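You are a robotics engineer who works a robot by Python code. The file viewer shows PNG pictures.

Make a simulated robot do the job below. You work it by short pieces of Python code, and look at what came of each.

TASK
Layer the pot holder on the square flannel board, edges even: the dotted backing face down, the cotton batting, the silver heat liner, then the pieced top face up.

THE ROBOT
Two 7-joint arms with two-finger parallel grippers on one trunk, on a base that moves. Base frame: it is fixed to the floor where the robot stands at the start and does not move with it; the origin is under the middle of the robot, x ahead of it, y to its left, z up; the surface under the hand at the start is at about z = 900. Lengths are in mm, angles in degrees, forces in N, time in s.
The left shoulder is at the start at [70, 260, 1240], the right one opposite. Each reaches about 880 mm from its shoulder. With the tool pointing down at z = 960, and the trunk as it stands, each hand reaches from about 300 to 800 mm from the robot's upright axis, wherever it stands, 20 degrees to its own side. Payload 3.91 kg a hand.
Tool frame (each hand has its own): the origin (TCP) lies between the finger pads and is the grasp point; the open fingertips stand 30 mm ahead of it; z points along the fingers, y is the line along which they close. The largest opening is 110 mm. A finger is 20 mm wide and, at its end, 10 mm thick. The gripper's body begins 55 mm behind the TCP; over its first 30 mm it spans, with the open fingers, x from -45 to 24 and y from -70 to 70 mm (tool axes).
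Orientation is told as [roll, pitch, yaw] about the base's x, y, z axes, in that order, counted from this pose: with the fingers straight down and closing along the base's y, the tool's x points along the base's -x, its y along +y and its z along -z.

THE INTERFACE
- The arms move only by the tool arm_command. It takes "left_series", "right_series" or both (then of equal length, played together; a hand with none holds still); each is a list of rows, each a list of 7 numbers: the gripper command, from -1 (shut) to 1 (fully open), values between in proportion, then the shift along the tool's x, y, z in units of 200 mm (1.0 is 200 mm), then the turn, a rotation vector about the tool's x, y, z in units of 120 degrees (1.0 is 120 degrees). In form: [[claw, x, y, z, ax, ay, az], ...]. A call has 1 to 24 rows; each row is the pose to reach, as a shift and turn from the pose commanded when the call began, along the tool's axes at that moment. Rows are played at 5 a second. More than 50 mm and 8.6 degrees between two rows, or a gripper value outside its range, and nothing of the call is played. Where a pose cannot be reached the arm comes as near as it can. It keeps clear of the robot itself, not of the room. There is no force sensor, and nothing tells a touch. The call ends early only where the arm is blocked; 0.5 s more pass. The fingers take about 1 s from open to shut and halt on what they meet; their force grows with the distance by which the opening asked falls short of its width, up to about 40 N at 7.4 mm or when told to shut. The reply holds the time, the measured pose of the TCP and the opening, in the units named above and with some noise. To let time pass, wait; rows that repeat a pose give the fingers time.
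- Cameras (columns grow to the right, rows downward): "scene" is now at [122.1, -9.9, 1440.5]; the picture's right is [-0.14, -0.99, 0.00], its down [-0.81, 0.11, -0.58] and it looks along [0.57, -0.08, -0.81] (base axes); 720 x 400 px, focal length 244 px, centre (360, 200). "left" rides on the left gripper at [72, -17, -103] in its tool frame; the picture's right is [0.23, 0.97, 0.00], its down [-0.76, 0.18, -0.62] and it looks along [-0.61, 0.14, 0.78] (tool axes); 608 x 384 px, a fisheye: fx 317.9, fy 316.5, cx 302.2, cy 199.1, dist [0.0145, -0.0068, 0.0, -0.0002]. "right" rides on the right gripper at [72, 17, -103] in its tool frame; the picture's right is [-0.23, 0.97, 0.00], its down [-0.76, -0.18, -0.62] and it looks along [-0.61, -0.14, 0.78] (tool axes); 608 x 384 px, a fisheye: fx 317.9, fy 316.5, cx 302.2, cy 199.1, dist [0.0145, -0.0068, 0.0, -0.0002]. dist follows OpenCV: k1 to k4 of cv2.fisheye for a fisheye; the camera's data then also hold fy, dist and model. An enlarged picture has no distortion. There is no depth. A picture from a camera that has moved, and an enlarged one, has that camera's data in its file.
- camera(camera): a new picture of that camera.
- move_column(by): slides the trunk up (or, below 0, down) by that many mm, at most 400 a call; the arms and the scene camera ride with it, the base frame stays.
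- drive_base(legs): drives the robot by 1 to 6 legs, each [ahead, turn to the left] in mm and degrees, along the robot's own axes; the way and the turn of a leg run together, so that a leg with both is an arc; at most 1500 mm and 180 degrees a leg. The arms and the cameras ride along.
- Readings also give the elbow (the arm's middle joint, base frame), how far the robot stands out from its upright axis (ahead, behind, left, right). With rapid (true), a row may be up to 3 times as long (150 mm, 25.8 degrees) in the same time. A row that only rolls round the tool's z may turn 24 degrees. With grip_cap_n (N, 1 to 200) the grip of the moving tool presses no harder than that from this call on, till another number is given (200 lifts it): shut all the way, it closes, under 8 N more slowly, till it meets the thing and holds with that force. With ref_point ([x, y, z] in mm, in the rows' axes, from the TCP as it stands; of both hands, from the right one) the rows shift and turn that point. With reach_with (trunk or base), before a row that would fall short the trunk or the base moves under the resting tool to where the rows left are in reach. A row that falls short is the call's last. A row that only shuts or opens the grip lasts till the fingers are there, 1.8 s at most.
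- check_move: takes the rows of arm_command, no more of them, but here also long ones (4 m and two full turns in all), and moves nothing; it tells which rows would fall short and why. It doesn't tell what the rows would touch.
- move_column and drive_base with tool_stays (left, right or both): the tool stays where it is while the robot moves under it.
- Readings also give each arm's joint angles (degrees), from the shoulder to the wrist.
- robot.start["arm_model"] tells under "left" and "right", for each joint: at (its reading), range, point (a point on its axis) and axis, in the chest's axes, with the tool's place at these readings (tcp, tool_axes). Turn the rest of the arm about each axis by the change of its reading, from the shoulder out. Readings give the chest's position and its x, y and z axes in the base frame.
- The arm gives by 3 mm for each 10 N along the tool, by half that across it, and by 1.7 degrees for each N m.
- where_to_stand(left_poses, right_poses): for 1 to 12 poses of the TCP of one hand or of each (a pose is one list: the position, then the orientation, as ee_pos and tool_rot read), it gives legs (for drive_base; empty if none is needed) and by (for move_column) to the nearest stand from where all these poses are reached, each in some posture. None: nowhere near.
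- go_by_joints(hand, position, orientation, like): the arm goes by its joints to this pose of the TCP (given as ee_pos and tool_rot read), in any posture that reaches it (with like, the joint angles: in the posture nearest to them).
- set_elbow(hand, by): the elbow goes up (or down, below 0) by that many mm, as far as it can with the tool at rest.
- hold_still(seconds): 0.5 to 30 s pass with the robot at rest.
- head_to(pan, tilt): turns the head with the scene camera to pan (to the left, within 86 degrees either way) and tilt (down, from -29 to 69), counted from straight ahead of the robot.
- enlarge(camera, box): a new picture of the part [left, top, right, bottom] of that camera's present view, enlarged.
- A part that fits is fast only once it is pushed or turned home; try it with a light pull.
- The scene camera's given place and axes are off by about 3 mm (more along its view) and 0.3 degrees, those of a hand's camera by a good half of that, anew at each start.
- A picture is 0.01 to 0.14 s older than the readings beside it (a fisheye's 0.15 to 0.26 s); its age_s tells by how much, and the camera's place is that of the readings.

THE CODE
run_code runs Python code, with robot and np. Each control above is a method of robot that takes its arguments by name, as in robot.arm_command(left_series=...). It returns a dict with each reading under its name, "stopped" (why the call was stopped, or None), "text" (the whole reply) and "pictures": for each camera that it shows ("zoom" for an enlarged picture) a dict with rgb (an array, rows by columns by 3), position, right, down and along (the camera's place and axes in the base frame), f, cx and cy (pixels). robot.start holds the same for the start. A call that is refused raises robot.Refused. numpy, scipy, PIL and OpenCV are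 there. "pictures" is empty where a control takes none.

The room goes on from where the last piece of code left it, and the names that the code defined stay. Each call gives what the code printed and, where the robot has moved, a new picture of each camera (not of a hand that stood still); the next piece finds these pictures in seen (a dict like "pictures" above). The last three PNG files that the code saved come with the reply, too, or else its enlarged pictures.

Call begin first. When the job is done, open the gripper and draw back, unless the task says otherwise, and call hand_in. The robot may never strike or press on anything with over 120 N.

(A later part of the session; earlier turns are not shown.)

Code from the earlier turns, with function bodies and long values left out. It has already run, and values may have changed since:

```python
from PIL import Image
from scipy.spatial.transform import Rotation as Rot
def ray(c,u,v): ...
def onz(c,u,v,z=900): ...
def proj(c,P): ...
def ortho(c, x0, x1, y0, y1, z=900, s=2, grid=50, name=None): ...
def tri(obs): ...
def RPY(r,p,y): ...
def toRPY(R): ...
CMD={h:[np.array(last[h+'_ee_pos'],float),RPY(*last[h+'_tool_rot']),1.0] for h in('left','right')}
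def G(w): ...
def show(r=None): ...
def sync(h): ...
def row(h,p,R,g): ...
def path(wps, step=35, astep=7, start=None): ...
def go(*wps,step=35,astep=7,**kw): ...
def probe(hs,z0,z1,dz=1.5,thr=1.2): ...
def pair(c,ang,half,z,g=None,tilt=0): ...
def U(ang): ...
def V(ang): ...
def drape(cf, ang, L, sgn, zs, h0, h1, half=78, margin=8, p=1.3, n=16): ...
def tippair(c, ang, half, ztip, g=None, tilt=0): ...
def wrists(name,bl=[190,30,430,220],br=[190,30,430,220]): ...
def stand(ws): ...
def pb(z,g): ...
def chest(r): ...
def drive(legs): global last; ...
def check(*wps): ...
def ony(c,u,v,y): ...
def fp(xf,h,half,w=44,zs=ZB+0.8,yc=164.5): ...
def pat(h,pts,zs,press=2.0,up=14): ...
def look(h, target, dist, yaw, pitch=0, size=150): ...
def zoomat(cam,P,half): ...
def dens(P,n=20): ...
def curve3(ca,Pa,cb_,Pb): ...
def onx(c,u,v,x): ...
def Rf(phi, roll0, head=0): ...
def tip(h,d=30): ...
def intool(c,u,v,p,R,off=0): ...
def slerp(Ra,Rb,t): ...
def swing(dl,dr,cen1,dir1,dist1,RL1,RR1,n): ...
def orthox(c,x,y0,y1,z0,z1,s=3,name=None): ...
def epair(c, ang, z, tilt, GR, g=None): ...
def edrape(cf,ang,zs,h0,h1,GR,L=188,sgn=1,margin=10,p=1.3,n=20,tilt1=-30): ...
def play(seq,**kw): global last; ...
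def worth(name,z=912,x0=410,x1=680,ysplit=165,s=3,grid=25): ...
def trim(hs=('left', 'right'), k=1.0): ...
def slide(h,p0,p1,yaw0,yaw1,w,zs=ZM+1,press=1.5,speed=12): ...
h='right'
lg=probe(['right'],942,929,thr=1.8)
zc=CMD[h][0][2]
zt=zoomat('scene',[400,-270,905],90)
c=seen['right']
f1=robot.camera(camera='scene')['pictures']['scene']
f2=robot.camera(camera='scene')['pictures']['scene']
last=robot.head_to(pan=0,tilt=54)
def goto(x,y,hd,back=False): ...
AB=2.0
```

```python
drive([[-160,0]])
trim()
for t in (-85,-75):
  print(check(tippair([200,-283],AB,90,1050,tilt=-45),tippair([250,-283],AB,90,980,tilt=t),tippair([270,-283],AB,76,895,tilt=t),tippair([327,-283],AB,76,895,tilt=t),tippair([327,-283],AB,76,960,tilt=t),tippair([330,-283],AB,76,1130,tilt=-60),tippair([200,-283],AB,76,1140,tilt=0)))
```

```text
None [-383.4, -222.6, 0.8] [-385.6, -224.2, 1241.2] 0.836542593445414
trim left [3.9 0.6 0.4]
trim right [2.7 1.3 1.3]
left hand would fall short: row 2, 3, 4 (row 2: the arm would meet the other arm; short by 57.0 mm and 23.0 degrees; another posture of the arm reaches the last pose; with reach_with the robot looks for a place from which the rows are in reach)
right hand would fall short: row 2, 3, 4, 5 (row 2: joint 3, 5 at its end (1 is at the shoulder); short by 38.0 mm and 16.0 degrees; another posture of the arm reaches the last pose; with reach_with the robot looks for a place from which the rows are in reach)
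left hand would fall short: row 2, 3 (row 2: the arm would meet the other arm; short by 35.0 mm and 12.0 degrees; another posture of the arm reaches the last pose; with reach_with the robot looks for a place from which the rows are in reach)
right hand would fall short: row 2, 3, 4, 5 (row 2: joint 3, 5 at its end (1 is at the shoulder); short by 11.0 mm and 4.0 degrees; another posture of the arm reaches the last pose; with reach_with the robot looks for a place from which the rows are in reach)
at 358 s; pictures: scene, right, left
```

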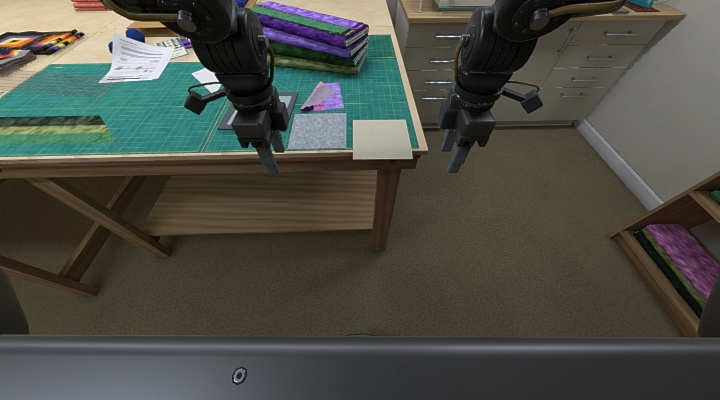

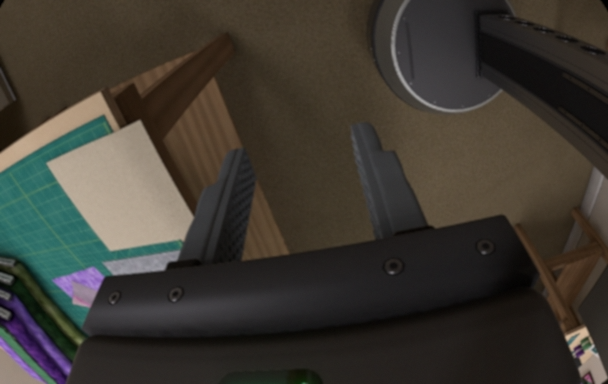

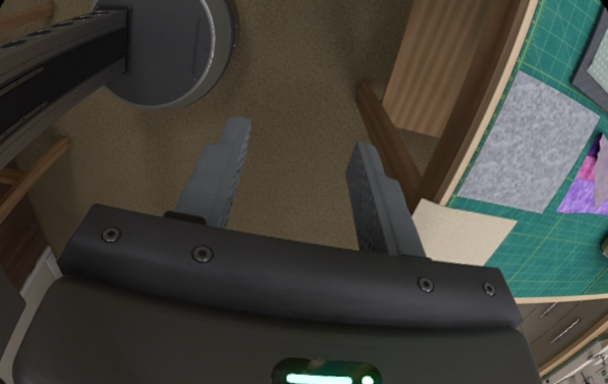

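```python
go(tippair([200,-270],AB,120,1050,tilt=-45))
show(); print(last['left_elbow'],last['right_elbow'])
for h in ('left','right'):
    last=robot.set_elbow(hand=h,by=-250); print(last['stopped'],last[h+'_elbow'],last[h+'_joint angles'])
for t in (-88,-78):
  print(check(tippair([250,-283],AB,90,980,tilt=t),tippair([270,-283],AB,76,895,tilt=t),tippair([327,-283],AB,76,895,tilt=t),tippair([327,-283],AB,76,960,tilt=t),tippair([330,-283],AB,76,1130,tilt=-60),tippair([200,-283],AB,76,1140,tilt=0)))
```

```text
left pos [173.9, -152.8, 1072.0] rot [45.0, -0.1, -88.4] w 50.0 | cmd [ 174.6 -150.8 1071.2] [ 45.  -0. -88.] | q [119.3, 0.6, -120.3, 117.0, -69.8, -27.3, 116.4]
right pos [183.3, -392.2, 1068.9] rot [-45.2, 0.1, 91.5] w 50.1 | cmd [ 183.  -390.7 1071.2] [-45.   0.  92.] | q [116.7, 21.5, -120.6, 125.5, -67.8, -35.5, 101.0]
t 360.2 stopped None
[23.4, 22.0, 1415.3] [20.1, -593.5, 1388.4]
None [39.3, 43.4, 1368.8] [111.2, 4.5, -109.2, 116.2, -82.5, -30.3, 114.4]
None [34.7, -615.1, 1331.9] [106.4, 25.8, -104.3, 125.0, -82.8, -36.5, 99.4]
left hand would fall short: row 1, 2, 3, 4 (row 1: joint 2, 5 at its end (1 is at the shoulder); short by 44.0 mm and 18.0 degrees; another posture of the arm reaches the last pose; with reach_with the robot looks for a place from which the rows are in reach)
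right hand would fall short: row 1, 2, 3, 4, 5 (row 1: joint 3, 5 at its end (1 is at the shoulder); short by 44.0 mm and 19.0 degrees; another posture of the arm reaches the last pose; with reach_with the robot looks for a place from which the rows are in reach)
left hand would fall short: row 1, 2 (row 1: joint 2, 5 at its end (1 is at the shoulder); short by 21.0 mm and 7.0 degrees; another posture of the arm reaches the last pose; with reach_with the robot looks for a place from which the rows are in reach)
right hand would fall short: row 1, 2, 3, 4 (row 1: the arm would meet the other arm; short by 29.0 mm and 10.0 degrees; another posture of the arm reaches the last pose; with reach_with the robot looks for a place from which the rows are in reach)
at 362 s; pictures: scene, right, left
```

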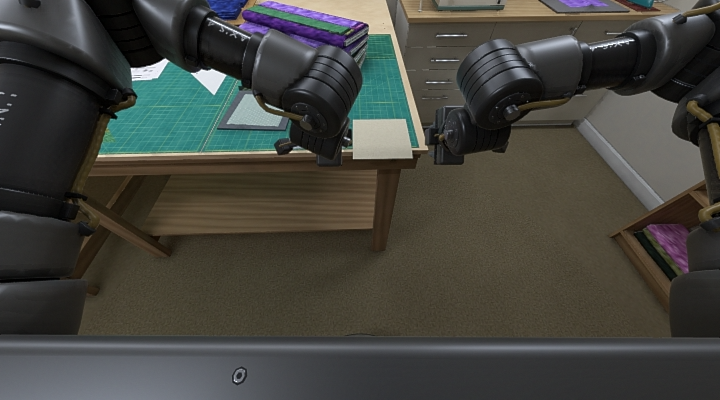

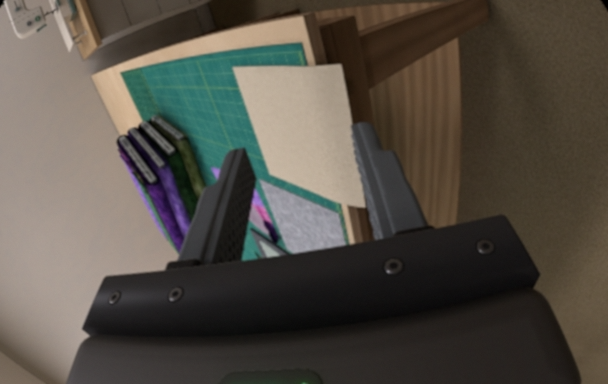

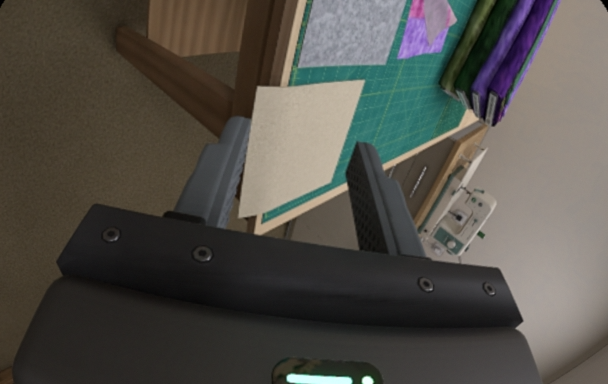

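```python
from scipy.optimize import least_squares
AM=robot.start['arm_model']
def fk(h,q,pts=False):
    m=AM[h]; R=np.eye(3); t=np.zeros(3); P=[]
    for i in range(7):
        a=np.array(m['axis'][i]); a=a/np.linalg.norm(a); p=np.array(m['point'][i])
        P.append(R@p+t)
        Ri=Rot.from_rotvec(a*np.radians(q[i]-m['at'][i])).as_matrix()
        t=R@(p-Ri@p)+t; R=R@Ri
    out=(R@np.array(m['tcp'])+t, R@np.array(m['tool_axes']).T)
    return (*out,np.array(P)) if pts else out
def tochest(p,R,r=None):
    r=r or last; C=np.array(r['chest axes']); return C@(np.array(p)-np.array(r['chest position'])),C@R
for h in CMD:
    p,R=fk(h,last[h+'_joint angles']); p2,R2=tochest(last[h+'_ee_pos'],RPY(*last[h+'_tool_rot'])); print(p-p2,Rot.from_matrix(R.T@R2).as_rotvec(degrees=True))
def ik(h,p,R,q0,wq=0.02,center=0.0):
    lo,hi=np.array(AM[h]['range']).T
    def f(q):
        a,b=fk(h,q); m=np.minimum(q-lo,hi-q)
        return np.r_[a-p,3*Rot.from_matrix(b.T@R).as_rotvec(degrees=True),wq*(q-q0),0.08*np.maximum(0,20-m)]
    s=least_squares(f,np.clip(q0,lo+.1,hi-.1),bounds=(lo,hi),max_nfev=60)
    return s.x,float(np.linalg.norm(s.fun[:6])),float(np.min(np.minimum(s.x-lo,hi-s.x)))
qL=np.array(last['left_joint angles'])
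for zr in (-350,-250,-150,-50):
  for xr in (600,700,780):
    q=np.array([119,0.6,-120,117,-70,-27,116.]); out=[]
    for t in (-30,-45,-60,-70,-80,-90):
        w=tippair([xr,0],0,76,zr,tilt=t)['left']; q,e,m=ik('left',w['p'],w['R'],q); out.append(f'{t}:{e:.0f}/{m:.0f}')
    print(zr,xr,out,q.round(0))
```

```text
[ 0.3 -0.6 -0.2] [-0.   0.  -0.1]
[ 1.8 -1.7 -2.2] [ 0.1 -0.   0.1]
-350 600 ['-30:0/20', '-45:0/19', '-60:0/6', '-70:10/0', '-80:0/12', '-90:0/5'] [  73.    3. -129.   94.  -51. -110.   90.]
-350 700 ['-30:0/19', '-45:0/19', '-60:0/19', '-70:0/16', '-80:0/5', '-90:1/0'] [  81.   -8. -147.   76.  -41.  -87.   97.]
-350 780 ['-30:0/17', '-45:0/20', '-60:0/19', '-70:0/18', '-80:0/15', '-90:0/16'] [  66.    3. -131.   52.   42.  -60.    6.]
-250 600 ['-30:0/24', '-45:0/20', '-60:0/8', '-70:6/0', '-80:34/0', '-90:60/0'] [ 102.  -15. -147.  109.  -84.  -70.  149.]
-250 700 ['-30:0/20', '-45:0/20', '-60:0/19', '-70:0/20', '-80:0/19', '-90:0/15'] [  90.    0. -132.   90.  -57.  -90.   99.]
-250 780 ['-30:0/18', '-45:0/20', '-60:0/19', '-70:0/19', '-80:0/16', '-90:0/7'] [  88.    4. -140.   76.   17.  -74.   34.]
-150 600 ['-30:0/20', '-45:0/20', '-60:0/15', '-70:0/4', '-80:18/0', '-90:45/0'] [ 121.  -23. -147.  120.  -84.  -54.  161.]
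-150 700 ['-30:0/24', '-45:0/23', '-60:0/20', '-70:0/20', '-80:0/11', '-90:4/0'] [ 109.  -16. -147.   97.  -84.  -67.  145.]
-150 780 ['-30:0/17', '-45:0/20', '-60:0/20', '-70:0/20', '-80:0/19', '-90:0/13'] [ 102.    5. -134.   86.  -19.  -73.   62.]
-50 600 ['-30:0/19', '-45:0/20', '-60:0/19', '-70:0/14', '-80:0/2', '-90:23/0'] [ 135.  -23. -144.  126.  -84.  -50.  163.]
-50 700 ['-30:0/22', '-45:0/26', '-60:0/23', '-70:0/20', '-80:0/17', '-90:0/3'] [ 120.   -7. -135.  104.  -81.  -64.  132.]
-50 780 ['-30:0/12', '-45:0/20', '-60:0/20', '-70:0/20', '-80:0/20', '-90:0/19'] [ 113.    5. -128.   89.  -39.  -66.   76.]
at 362 s; pictures: none, as the robot has not moved
```

```python
def column(by):
    global last
    z0=last['chest position'][2]; last=robot.move_column(by=by); dz_=last['chest position'][2]-z0
    for h in CMD: CMD[h][0]=CMD[h][0]+[0,0,dz_]
    print(last['stopped'],last['chest position'])
drive([[-60,0]]); column(-100); trim()
for t in (-88,-80):
  print(check(tippair([220,-283],AB,100,960,tilt=-50),tippair([280,-283],AB,90,950,tilt=-70),tippair([285,-283],AB,76,895,tilt=t),tippair([327,-283],AB,76,895,tilt=t),tippair([327,-283],AB,76,960,tilt=t),tippair([310,-283],AB,76,1130,tilt=-60),tippair([140,-283],AB,76,1140,tilt=0)))
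```

```text
None [-447.1, -224.8, 0.7] [-439.9, -223.7, 1238.5] 0.8078977390097237
None [-443.5, -224.3, 1138.8]
trim left [-3.4 -3.2  1.8]
trim right [-0.1 -2.1 -2.2]
left hand would fall short: row 7 (row 7: the arm would meet the other arm; short by 14.0 mm and 6.0 degrees; another posture of the arm reaches the last pose; with reach_with the robot looks for a place from which the rows are in reach)
right hand would fall short: row 3, 7 (row 3: joint 3 at its end (1 is at the shoulder); short by 18.0 mm and 5.0 degrees; another posture of the arm reaches the last pose; with reach_with the robot looks for a place from which the rows are in reach)
left hand would fall short: row 7 (row 7: the arm would meet the other arm; short by 15.0 mm and 6.0 degrees; another posture of the arm reaches the last pose; with reach_with the robot looks for a place from which the rows are in reach)
right hand would fall short: row 7 (row 7: the arm would meet the other arm; short by 15.0 mm and 6.0 degrees; another posture of the arm reaches the last pose; with reach_with the robot looks for a place from which the rows are in reach)
at 367 s; pictures: scene, right, left
```

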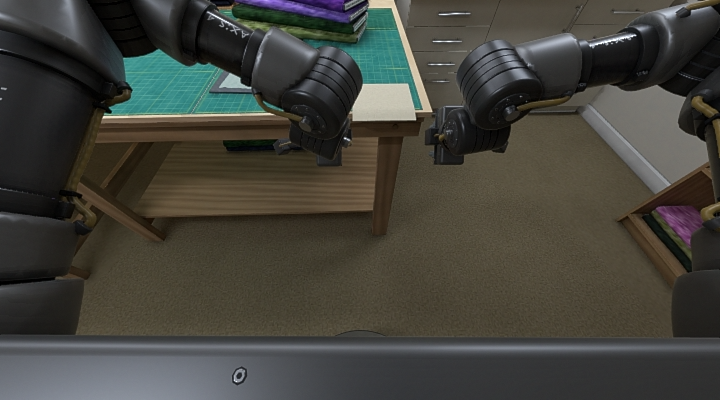

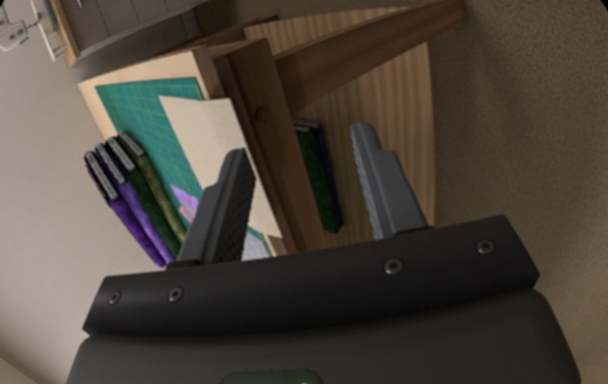

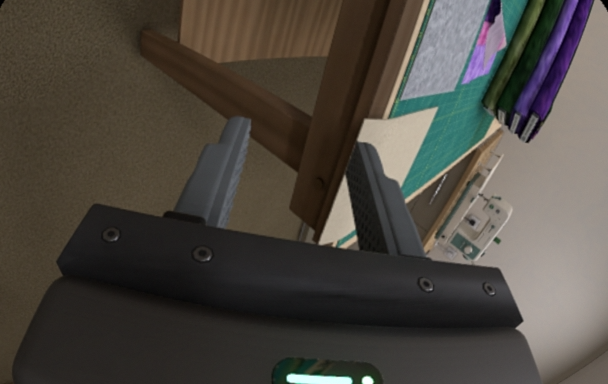

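```python
go(tippair([220,-283],AB,100,960,tilt=-50,g=60),tippair([270,-283],AB,90,950,tilt=-70),tippair([275,-283],AB,76,902,tilt=-80),{'n':2},step=25,astep=5)
trim(); show()
a,b=wrists('o1.png',bl=[190,20,430,230],br=[180,20,420,230])
zs_=zoomat('scene',[330,-283,900],80); Image.fromarray(zs_['rgb']).save('o2.png')
```

```text
trim left [-0.5 -1.6 -0.6]
trim right [-0.5 -0.8  0.2]
left pos [242.5, -210.5, 907.5] rot [80.0, -0.1, -88.3] w 59.9 | cmd [ 242.3 -209.7  906.6] [ 80.  -0. -88.] | q [94.0, -8.1, -125.8, 82.3, -63.1, -71.4, 98.8]
right pos [246.8, -361.5, 906.5] rot [-80.5, 0.3, 91.3] w 60.3 | cmd [ 247.6 -360.8  907.4] [-80.   0.  92.] | q [101.7, 12.0, -142.7, 101.1, -15.0, -76.3, 65.5]
t 372.0 stopped None
at 372 s; pictures: scene, right, left, o1.png, o2.png
```

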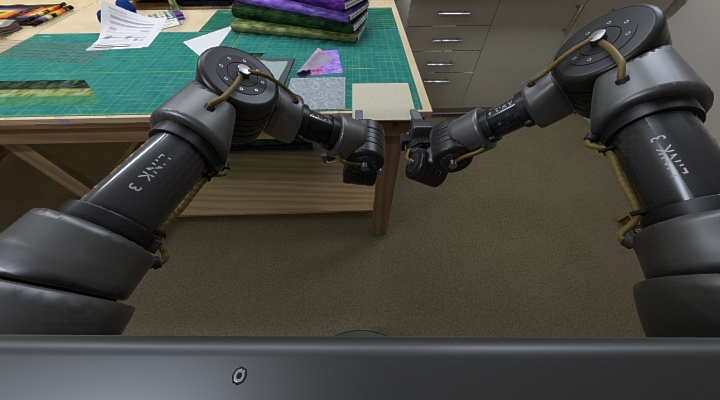

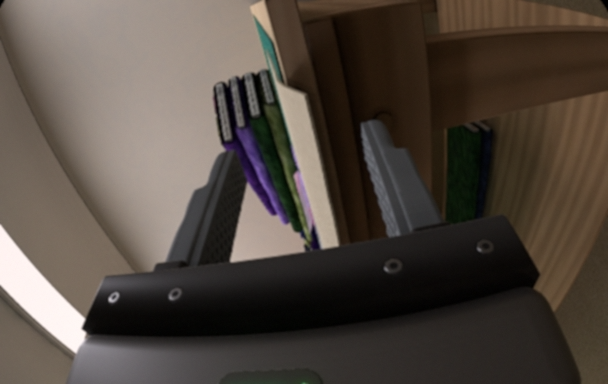

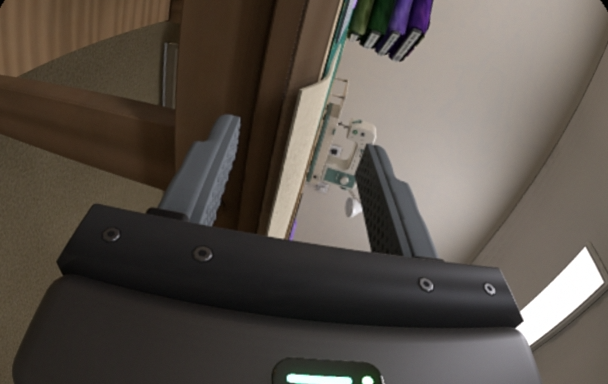

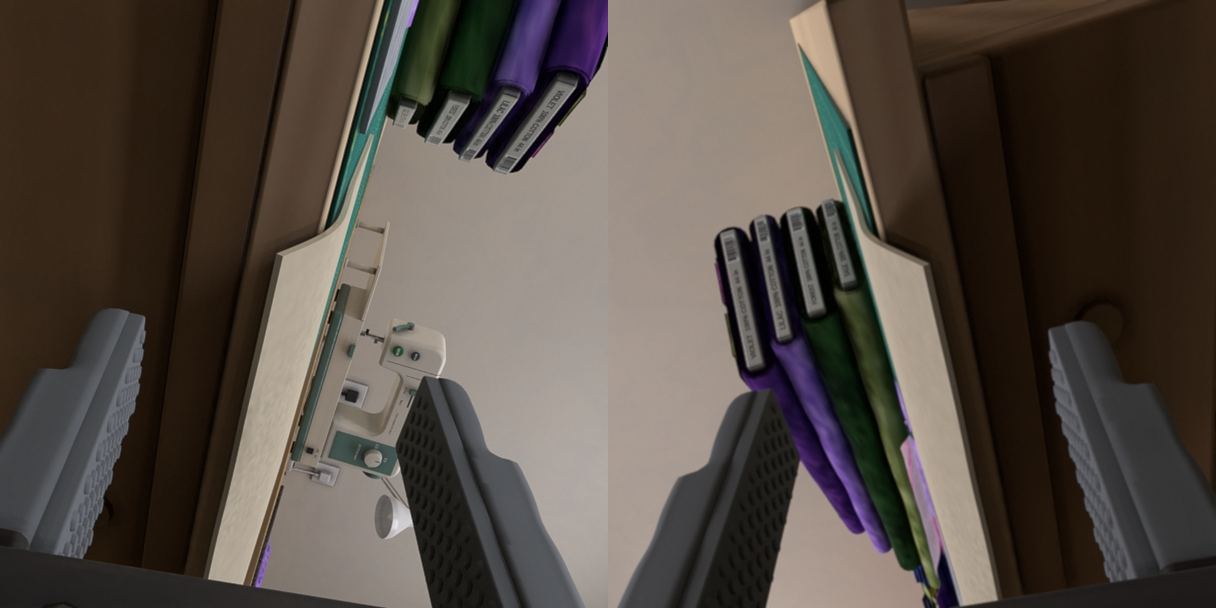

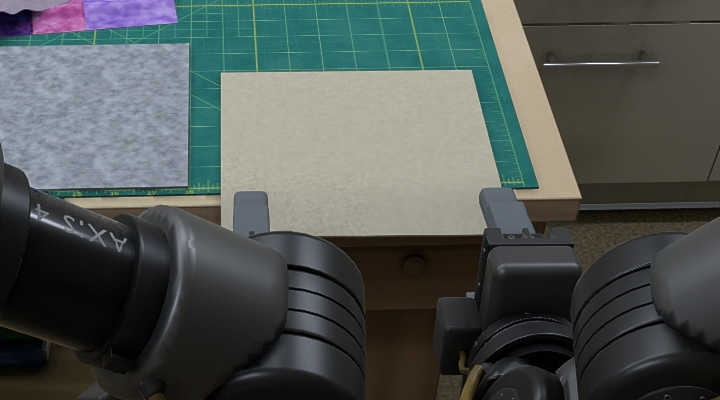

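```python
pl=proj(zt,np.array([298.7,-185,903.5])); pr=proj(zt,np.array([305,-371,903.5]))
print('L',tri([(a,282,255),(zt,*pl)]),tri([(a,282,255),(zs_,221,237)]))
print('R',tri([(b,923-608,266),(zt,*pr)]))
print('table corner',tri([(b,826-608,2),(zs_,581,199)]), onz(zt,*proj(zt,np.array([339,-427,903.5])),900))
for q in ((326,215),(345,120),(372,10)): print('L table top edge',onz(a,*q,900), onx(a,*q,331))
print(onz(zs_,221,72,903.5),onz(zs_,472,70,903.5))
```

```text
L (array([ 302. , -189.1,  893. ]), [0.6317340353394855, 0.6317340353395137]) (array([ 299.1, -189.8,  892.9]), [0.9283839615458414, 0.9283839615458609])
R (array([ 307.6, -376.2,  894.1]), [1.0074035231396667, 1.0074035231395309])
table corner (array([ 332.9, -430.2,  899.8]), [0.9510078263761353, 0.9510078263759935]) [ 340.4 -429.8  900. ]
L table top edge [ 319.  -182.2  900. ] [ 331.  -185.   899.4]
L table top edge [ 293.5 -157.9  900. ] [ 331.  -162.2  897.9]
L table top edge [ 288.3 -139.5  900. ] [ 331.  -139.3  897.6]
[ 485.  -184.5  903.5] [ 490.6 -373.4  903.5]
at 372 s; pictures: none, as the robot has not moved
```

```python
AB=1.8
go({**tippair([323.5,-282.2],AB,76,902,tilt=-80),'n':6},{'n':1})
show()
go({**tippair([323.5,-282.2],AB,76,906,tilt=-80,g=0),'n':10},{'n':3})
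show()
a,b=wrists('o1.png',bl=[190,20,430,230],br=[180,20,420,230])
zs_=zoomat('scene',[330,-283,900],60); Image.fromarray(zs_['rgb']).save('o2.png')
```

```text
left pos [291.4, -206.2, 906.8] rot [80.1, -0.1, -88.6] w 59.9 | cmd [ 291.6 -207.2  907.2] [ 80.    0.  -88.2] | q [94.3, -6.9, -131.1, 74.3, -39.6, -65.2, 79.5]
right pos [295.3, -359.9, 907.8] rot [-80.3, 0.2, 91.2] w 60.3 | cmd [ 296.4 -359.1  907.2] [-80.    0.   91.8] | q [100.0, 10.8, -143.7, 90.3, -7.9, -67.7, 59.4]
t 373.8 stopped None
left pos [290.6, -206.9, 911.4] rot [80.0, 0.0, -88.7] w 2.2 | cmd [ 291.6 -207.2  911.2] [ 80.    0.  -88.2] | q [94.5, -5.7, -128.8, 75.2, -39.3, -65.6, 76.9]
right pos [295.4, -360.5, 912.0] rot [-80.1, 0.3, 91.3] w 2.1 | cmd [ 296.4 -359.1  911.2] [-80.    0.   91.8] | q [98.0, 14.9, -138.4, 91.0, -2.4, -67.6, 48.2]
t 379.5 stopped None
at 380 s; pictures: scene, right, left, o1.png, o2.png
```

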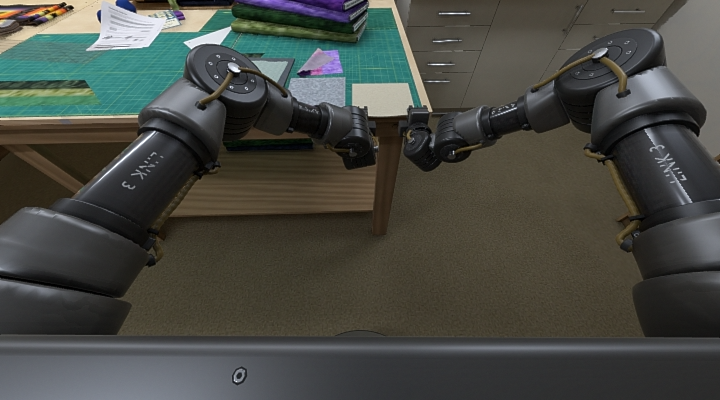

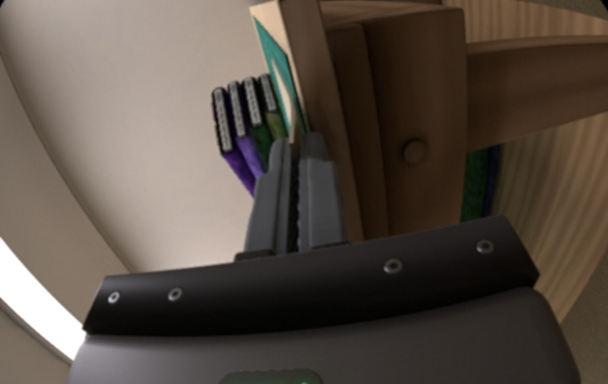

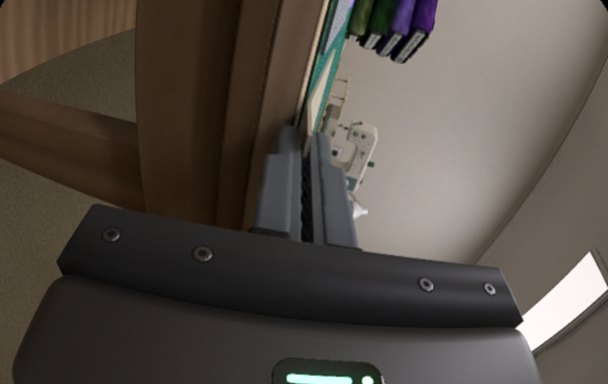

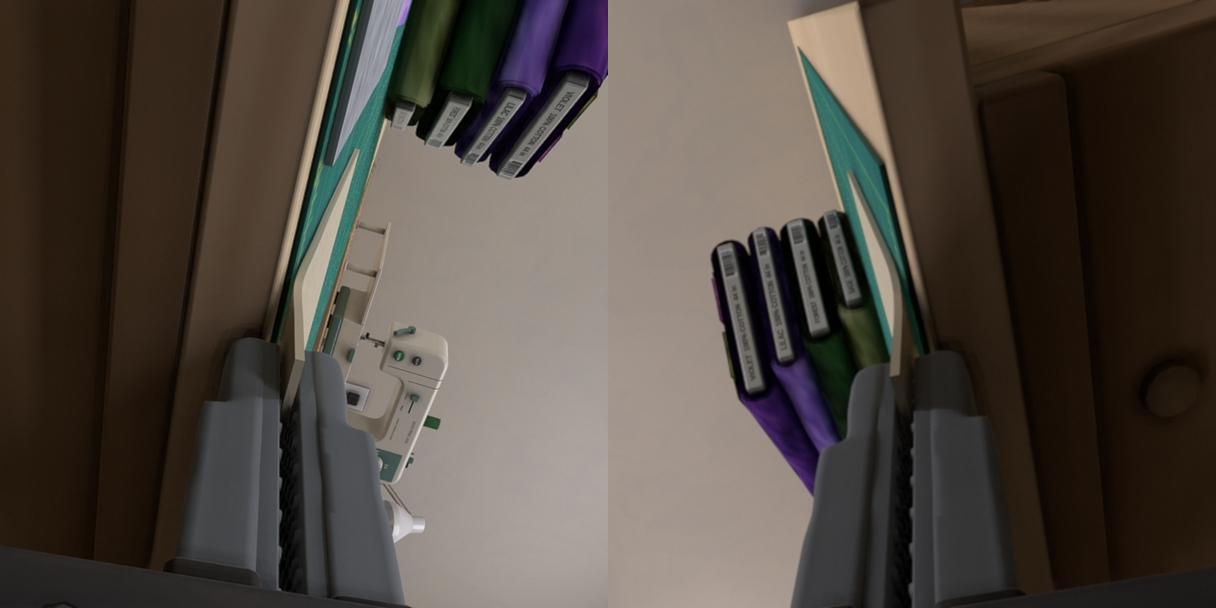

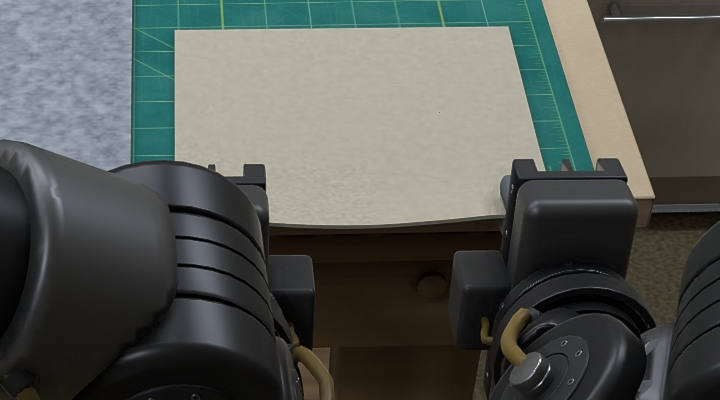

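```python
cy=-282.2
W=[tippair([322,cy],AB,76,940,tilt=-76),tippair([325,cy],AB,76,1000,tilt=-62),tippair([320,cy],AB,76,1060,tilt=-50),tippair([290,cy],AB,76,1120,tilt=-40)]
print(check(*W))
go(*W,{'n':2},step=15,astep=4)
show()
```

```text
every row is in reach
left pos [266.9, -206.5, 1141.4] rot [39.9, 0.0, -88.5] w 2.2 | cmd [ 268.3 -206.8 1143. ] [ 40.    0.  -88.2] | q [118.8, -5.9, -102.4, 55.0, -74.9, -3.0, 62.4]
right pos [272.1, -358.2, 1143.7] rot [-40.1, 0.4, 91.5] w 2.0 | cmd [ 273.1 -358.8 1143. ] [-40.    0.   91.8] | q [119.4, 14.9, -101.4, 73.9, -73.5, -6.1, 58.4]
t 383.8 stopped None
at 384 s; pictures: scene, right, left
```

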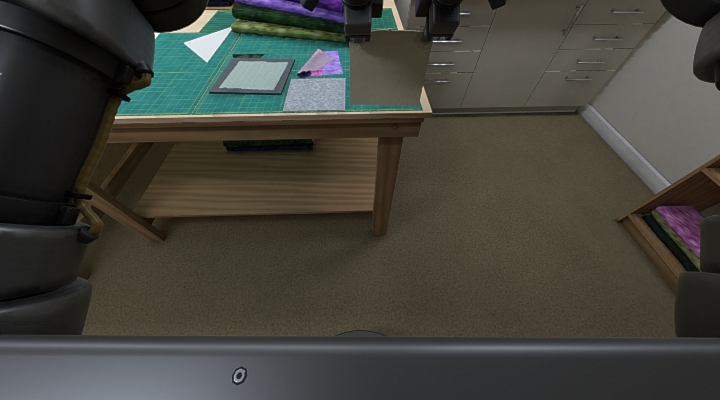

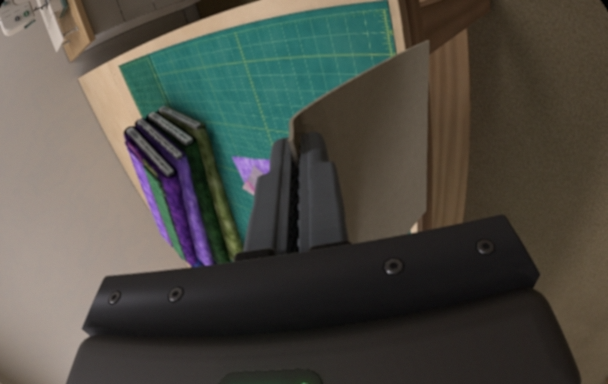

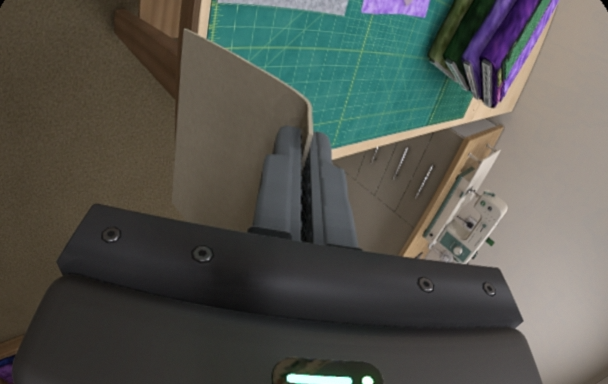

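```python
column(100)
p,a_=chest(last); hd=np.degrees(a_)
W=[tippair(p[:2]+690*U(hd)-20*V(hd),hd,76,1160,tilt=-30),tippair(p[:2]+600*U(hd),hd,76,1130,tilt=-15)]
print(check(*W)); go(*W,step=15,astep=4)
goto(-40,185,-3)
trim(); show()
```

```text
None [-442.2, -223.9, 1237.6]
every row is in reach
[[0, 44.67133933953778], [573.2710440969437, 0], [0, -48.47350805873492]]
None [-46.0, 184.4, -2.8] [-42.3, 182.8, 1238.0] -2.9748456779378625
trim left [0.3 2.  4.2]
trim right [-1.2  3.5  2.6]
left pos [553.4, 228.6, 1163.0] rot [15.0, -0.2, -93.6] w 2.2 | cmd [ 553.1  229.8 1163.2] [ 15.   0. -93.] | q [124.5, 7.0, -113.1, 86.5, -70.3, 20.6, 78.5]
right pos [543.9, 79.6, 1162.1] rot [-15.2, 0.3, 86.5] w 2.0 | cmd [ 543.8   79.5 1161.6] [-15.   0.  87.] | q [124.5, 5.9, -113.0, 86.0, -70.9, 20.5, 80.1]
t 398.6 stopped None
at 399 s; pictures: scene, right, left
```

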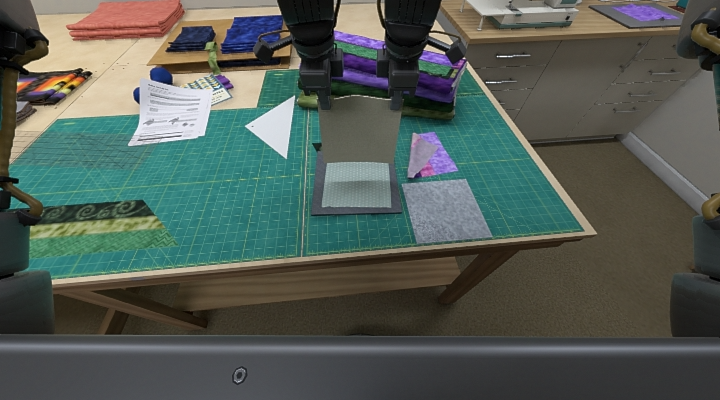

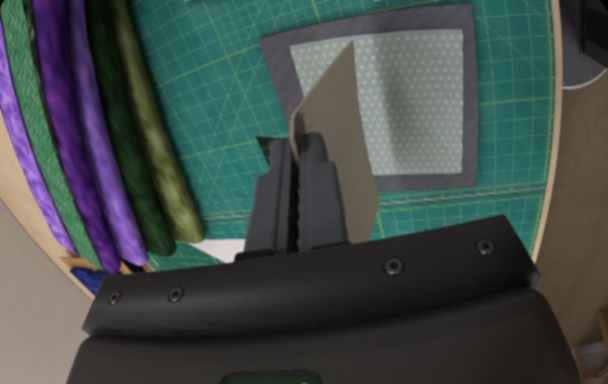

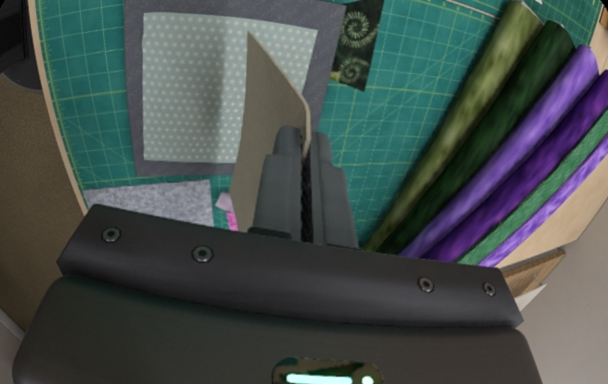

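```python
a=robot.enlarge(camera='left',box=[120,0,350,190])['pictures']['zoom']; b=robot.enlarge(camera='right',box=[265,0,495,190])['pictures']['zoom']
Image.fromarray(np.hstack([a['rgb'],b['rgb']])).save('o1.png')
zs_=robot.enlarge(camera='scene',box=[250,90,470,215])['pictures']['zoom']; Image.fromarray(zs_['rgb']).save('o2.png')
im=np.hstack([ortho(a,410,680,30,300,z=912,s=2,grid=25),ortho(b,410,680,30,300,z=912,s=2,grid=25)]); Image.fromarray(im).save('o3.png')
```

```text
at 399 s; pictures: o1.png, o2.png, o3.png
```

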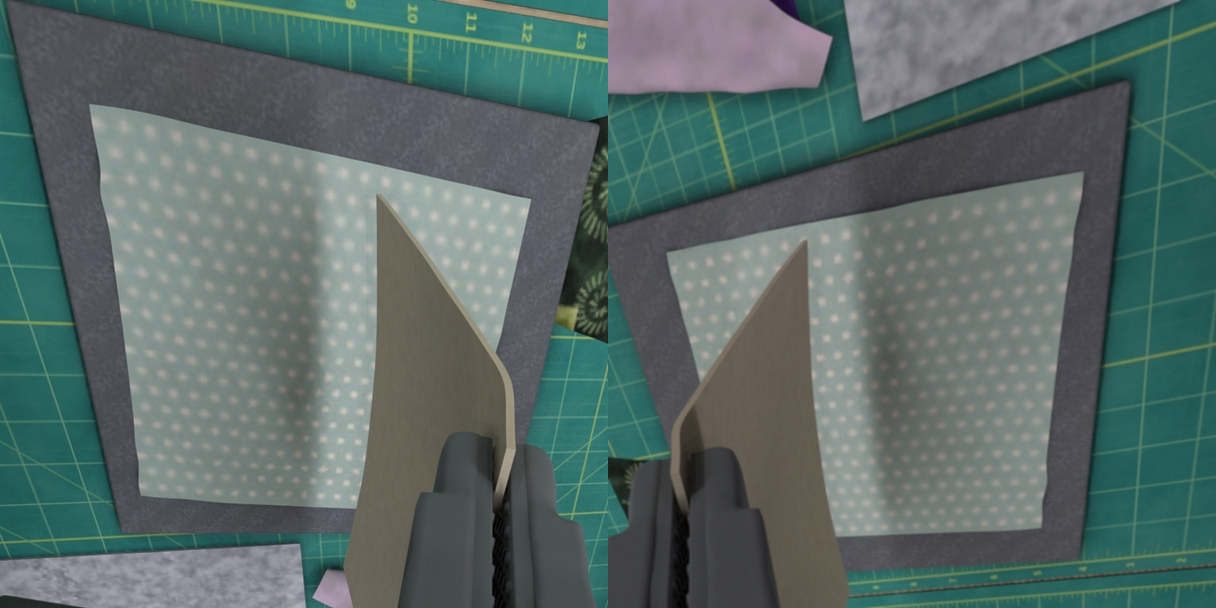

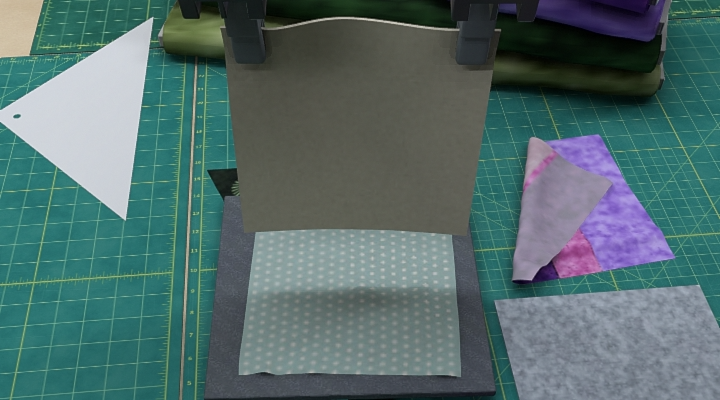

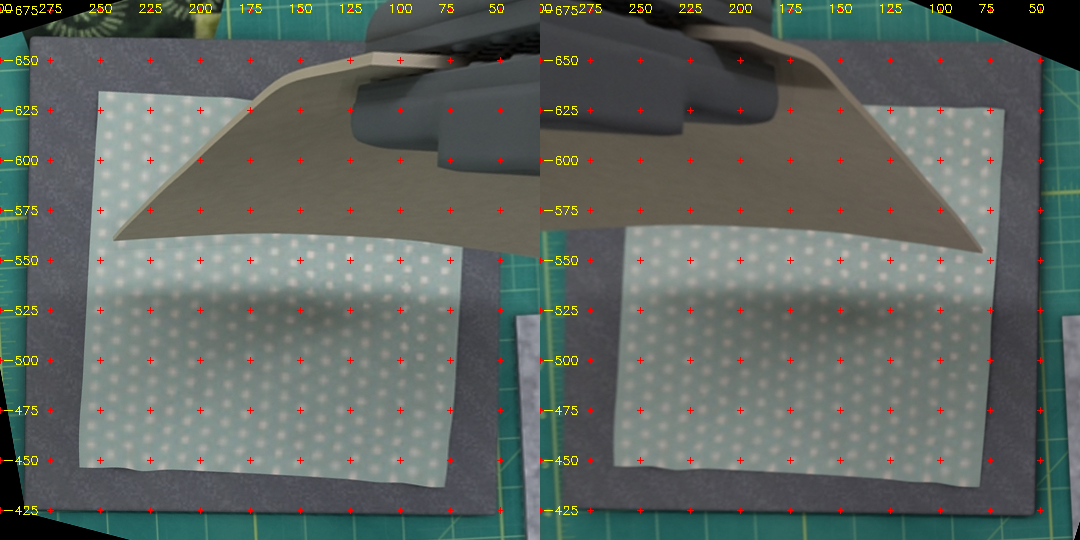

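```python
print(tri([(a,378,195),(zs_,245,232)]),tri([(b,806-608,240),(zs_,468,235)]))
AS=-3.2; CS=np.array([536.,164.5]); ce=CS-94.5*U(AS)
GR={'left':(77,11,0),'right':(-77,11,0)}
go({**epair([560,160],AS,1150,-10,GR),'n':5},{'n':3})
show()
zs_=robot.enlarge(camera='scene',box=[280,85,440,175])['pictures']['zoom']; Image.fromarray(zs_['rgb']).save('o2.png')
def edrape2(ce,ang,zs,h0,h1,GR,L=189,margin=10,p=1.3,n=20,tilt0=-10,tilt1=-35):
    w=[]
    t0=np.arccos(min(1,(h0/L))**(p/2)); t1=np.arccos((h1/L)**(p/2))
    for t in np.linspace(t0,t1,n+1)[1:]:
        h=L*np.cos(t)**(2/p); d=L*np.sin(t)**(2/p)
        off=L-d+margin*np.clip((h-25)/60,0,1)
        w.append(epair(np.array(ce)+off*U(ang),ang,zs+h,tilt0+(tilt1-tilt0)*np.clip((L*0.7-h)/(L*0.7-25),0,1),GR))
    return w
print(check(epair(ce+215*U(AS),AS,1115,-10,GR),*edrape2(ce,AS,913,189,25,GR)))
```

```text
(array([553.6, 251.4, 968.2]), [1.5727528743466097, 1.5727528743466137]) (array([542.8,  65.1, 969.1]), [2.9227405782658193, 2.9227405782657896])
left pos [562.3, 235.5, 1159.6] rot [10.2, 0.1, -93.7] w 2.2 | cmd [ 562.4  237.  1160.8] [ 10.    0.  -93.2] | q [123.5, 5.6, -115.2, 79.8, -71.6, 26.7, 72.7]
right pos [555.6, 82.9, 1160.2] rot [-10.4, 0.4, 86.3] w 2.0 | cmd [ 553.8   83.2 1160.8] [-10.    0.   86.8] | q [124.2, 2.6, -116.9, 78.0, -70.2, 28.3, 75.2]
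t 400.4 stopped None
every row is in reach
at 400 s; pictures: scene, right, left, o2.png
```

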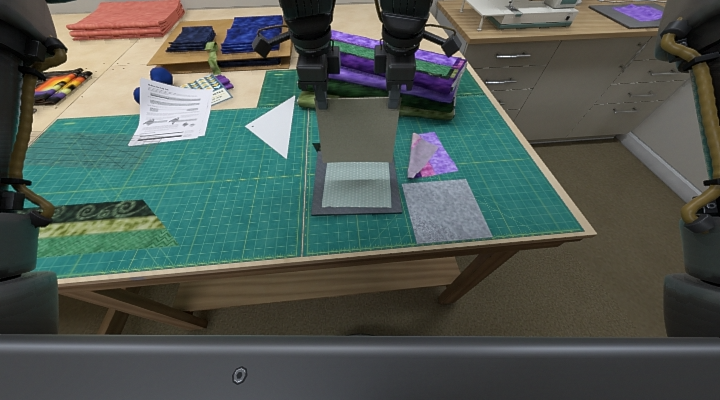

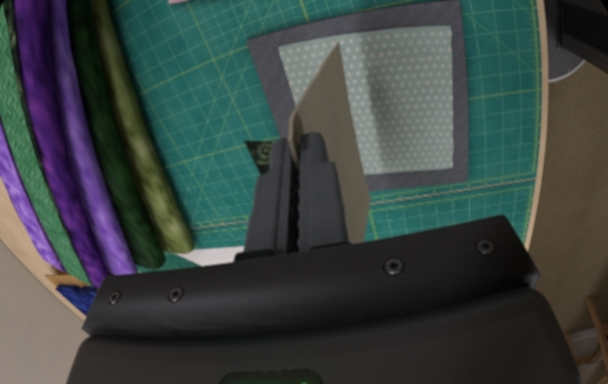

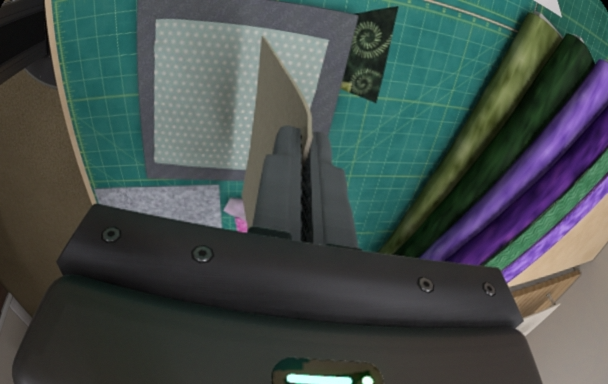

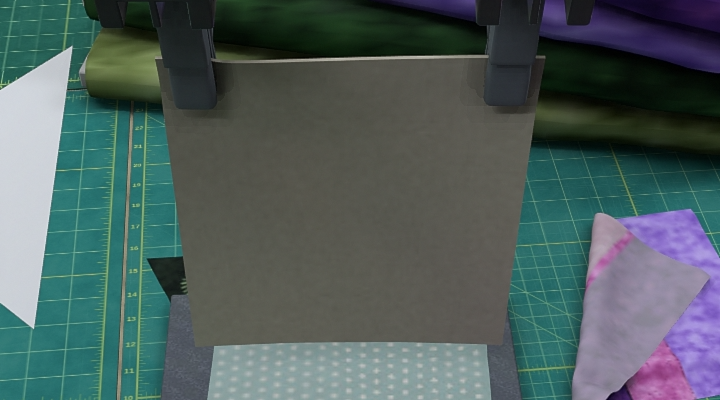

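```python
go({**epair(ce+191*U(AS),AS,1130,-10,GR),'n':6},{**epair(ce+191*U(AS),AS,1105,-10,GR),'n':4},{'n':6})
show()
a=robot.enlarge(camera='left',box=[215,5,315,85])['pictures']['zoom']; b=robot.enlarge(camera='right',box=[290,10,390,90])['pictures']['zoom']
Image.fromarray(np.hstack([a['rgb'],b['rgb']])).save('o1.png')
zs_=zoomat('scene',[620,160,912],55); Image.fromarray(zs_['rgb']).save('o2.png')
```

```text
left pos [635.5, 234.2, 1115.4] rot [10.1, -0.2, -93.9] w 2.2 | cmd [ 634.7  236.1 1115.8] [ 10.    0.  -93.2] | q [115.4, -2.2, -124.0, 56.4, -68.4, 31.7, 59.4]
right pos [626.4, 81.3, 1116.5] rot [-10.3, 0.2, 85.9] w 2.0 | cmd [ 626.1   82.3 1115.8] [-10.    0.   86.8] | q [115.9, -5.9, -126.4, 54.0, -67.3, 34.2, 62.7]
t 403.7 stopped None
at 404 s; pictures: scene, right, left, o1.png, o2.png
```

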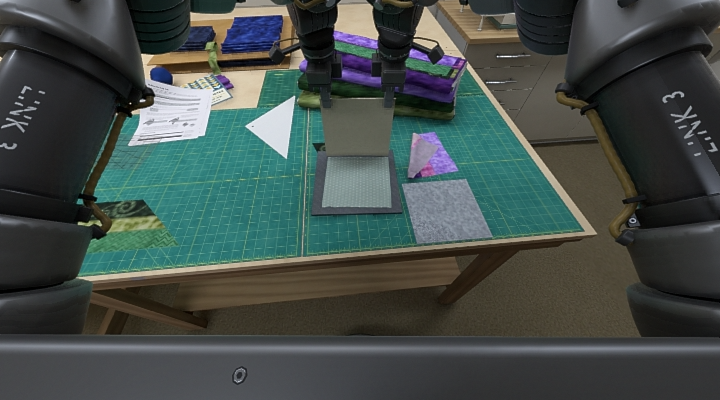

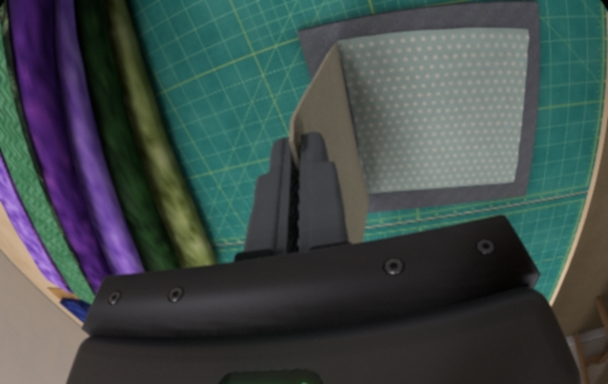

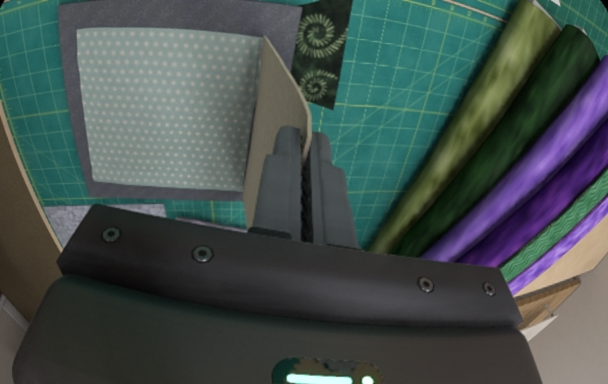

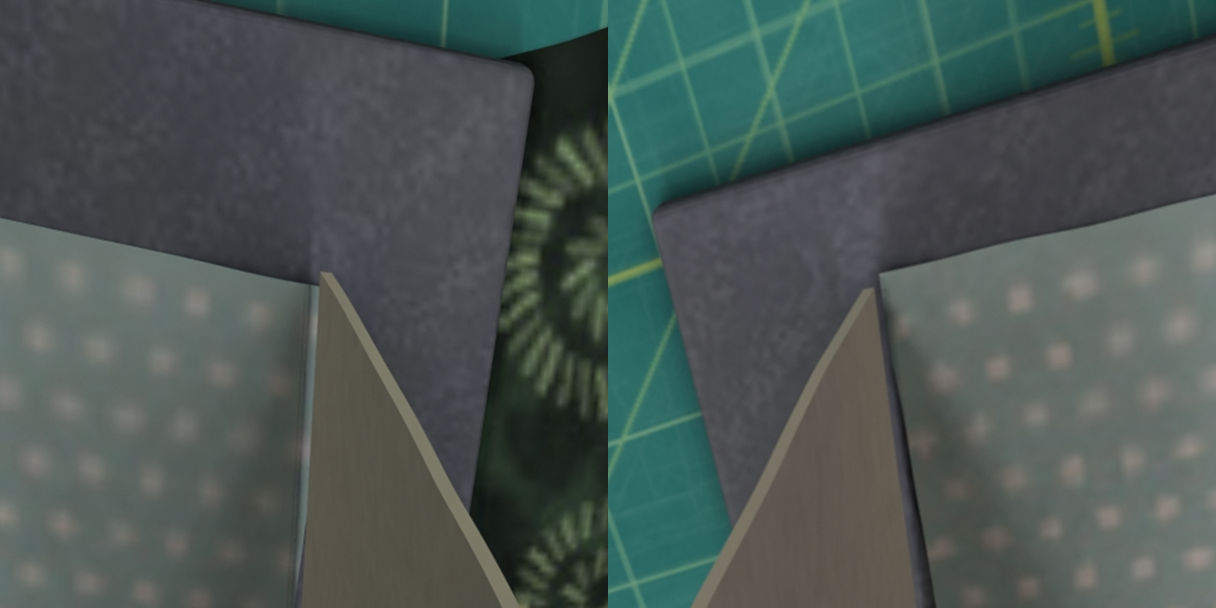

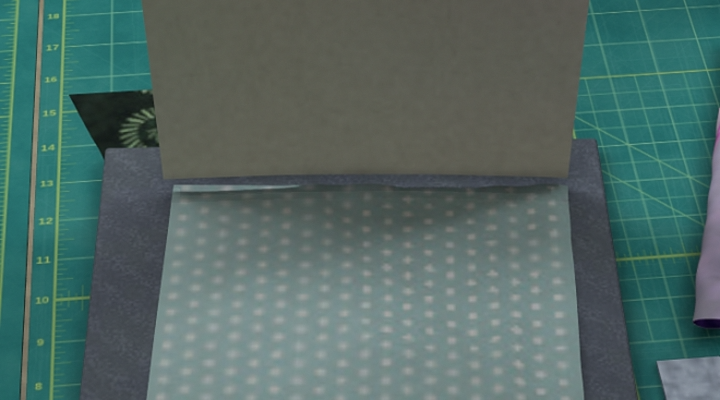

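```python
ce2=ce+3*U(AS)+np.array([0,-2.])
go({**epair(ce2+186*U(AS),AS,1102,-10,GR),'n':2},{'n':4},{**epair(ce2+186*U(AS),AS,1097.5,-10,GR),'n':2})
go(*edrape2(ce2,AS,912,185.5,150,GR,L=186,margin=0,p=1.38,n=12),{'n':2})
a=robot.enlarge(camera='left',box=[215,5,415,165])['pictures']['zoom']; b=robot.enlarge(camera='right',box=[190,10,390,170])['pictures']['zoom']
Image.fromarray(np.hstack([a['rgb'],b['rgb']])).save('o1.png')
show()
```

```text
left pos [563.4, 239.1, 1072.9] rot [10.0, -0.2, -93.9] w 2.2 | cmd [ 563.4  238.1 1072.8] [ 10.    0.  -93.2] | q [114.7, 7.1, -116.0, 84.1, -67.0, 17.0, 76.3]
right pos [556.1, 83.9, 1073.2] rot [-10.4, 0.2, 85.9] w 2.0 | cmd [ 554.8   84.3 1072.8] [-10.    0.   86.8] | q [115.4, 3.8, -117.3, 82.1, -66.2, 18.3, 79.6]
t 408.7 stopped None
at 409 s; pictures: scene, right, left, o1.png
```

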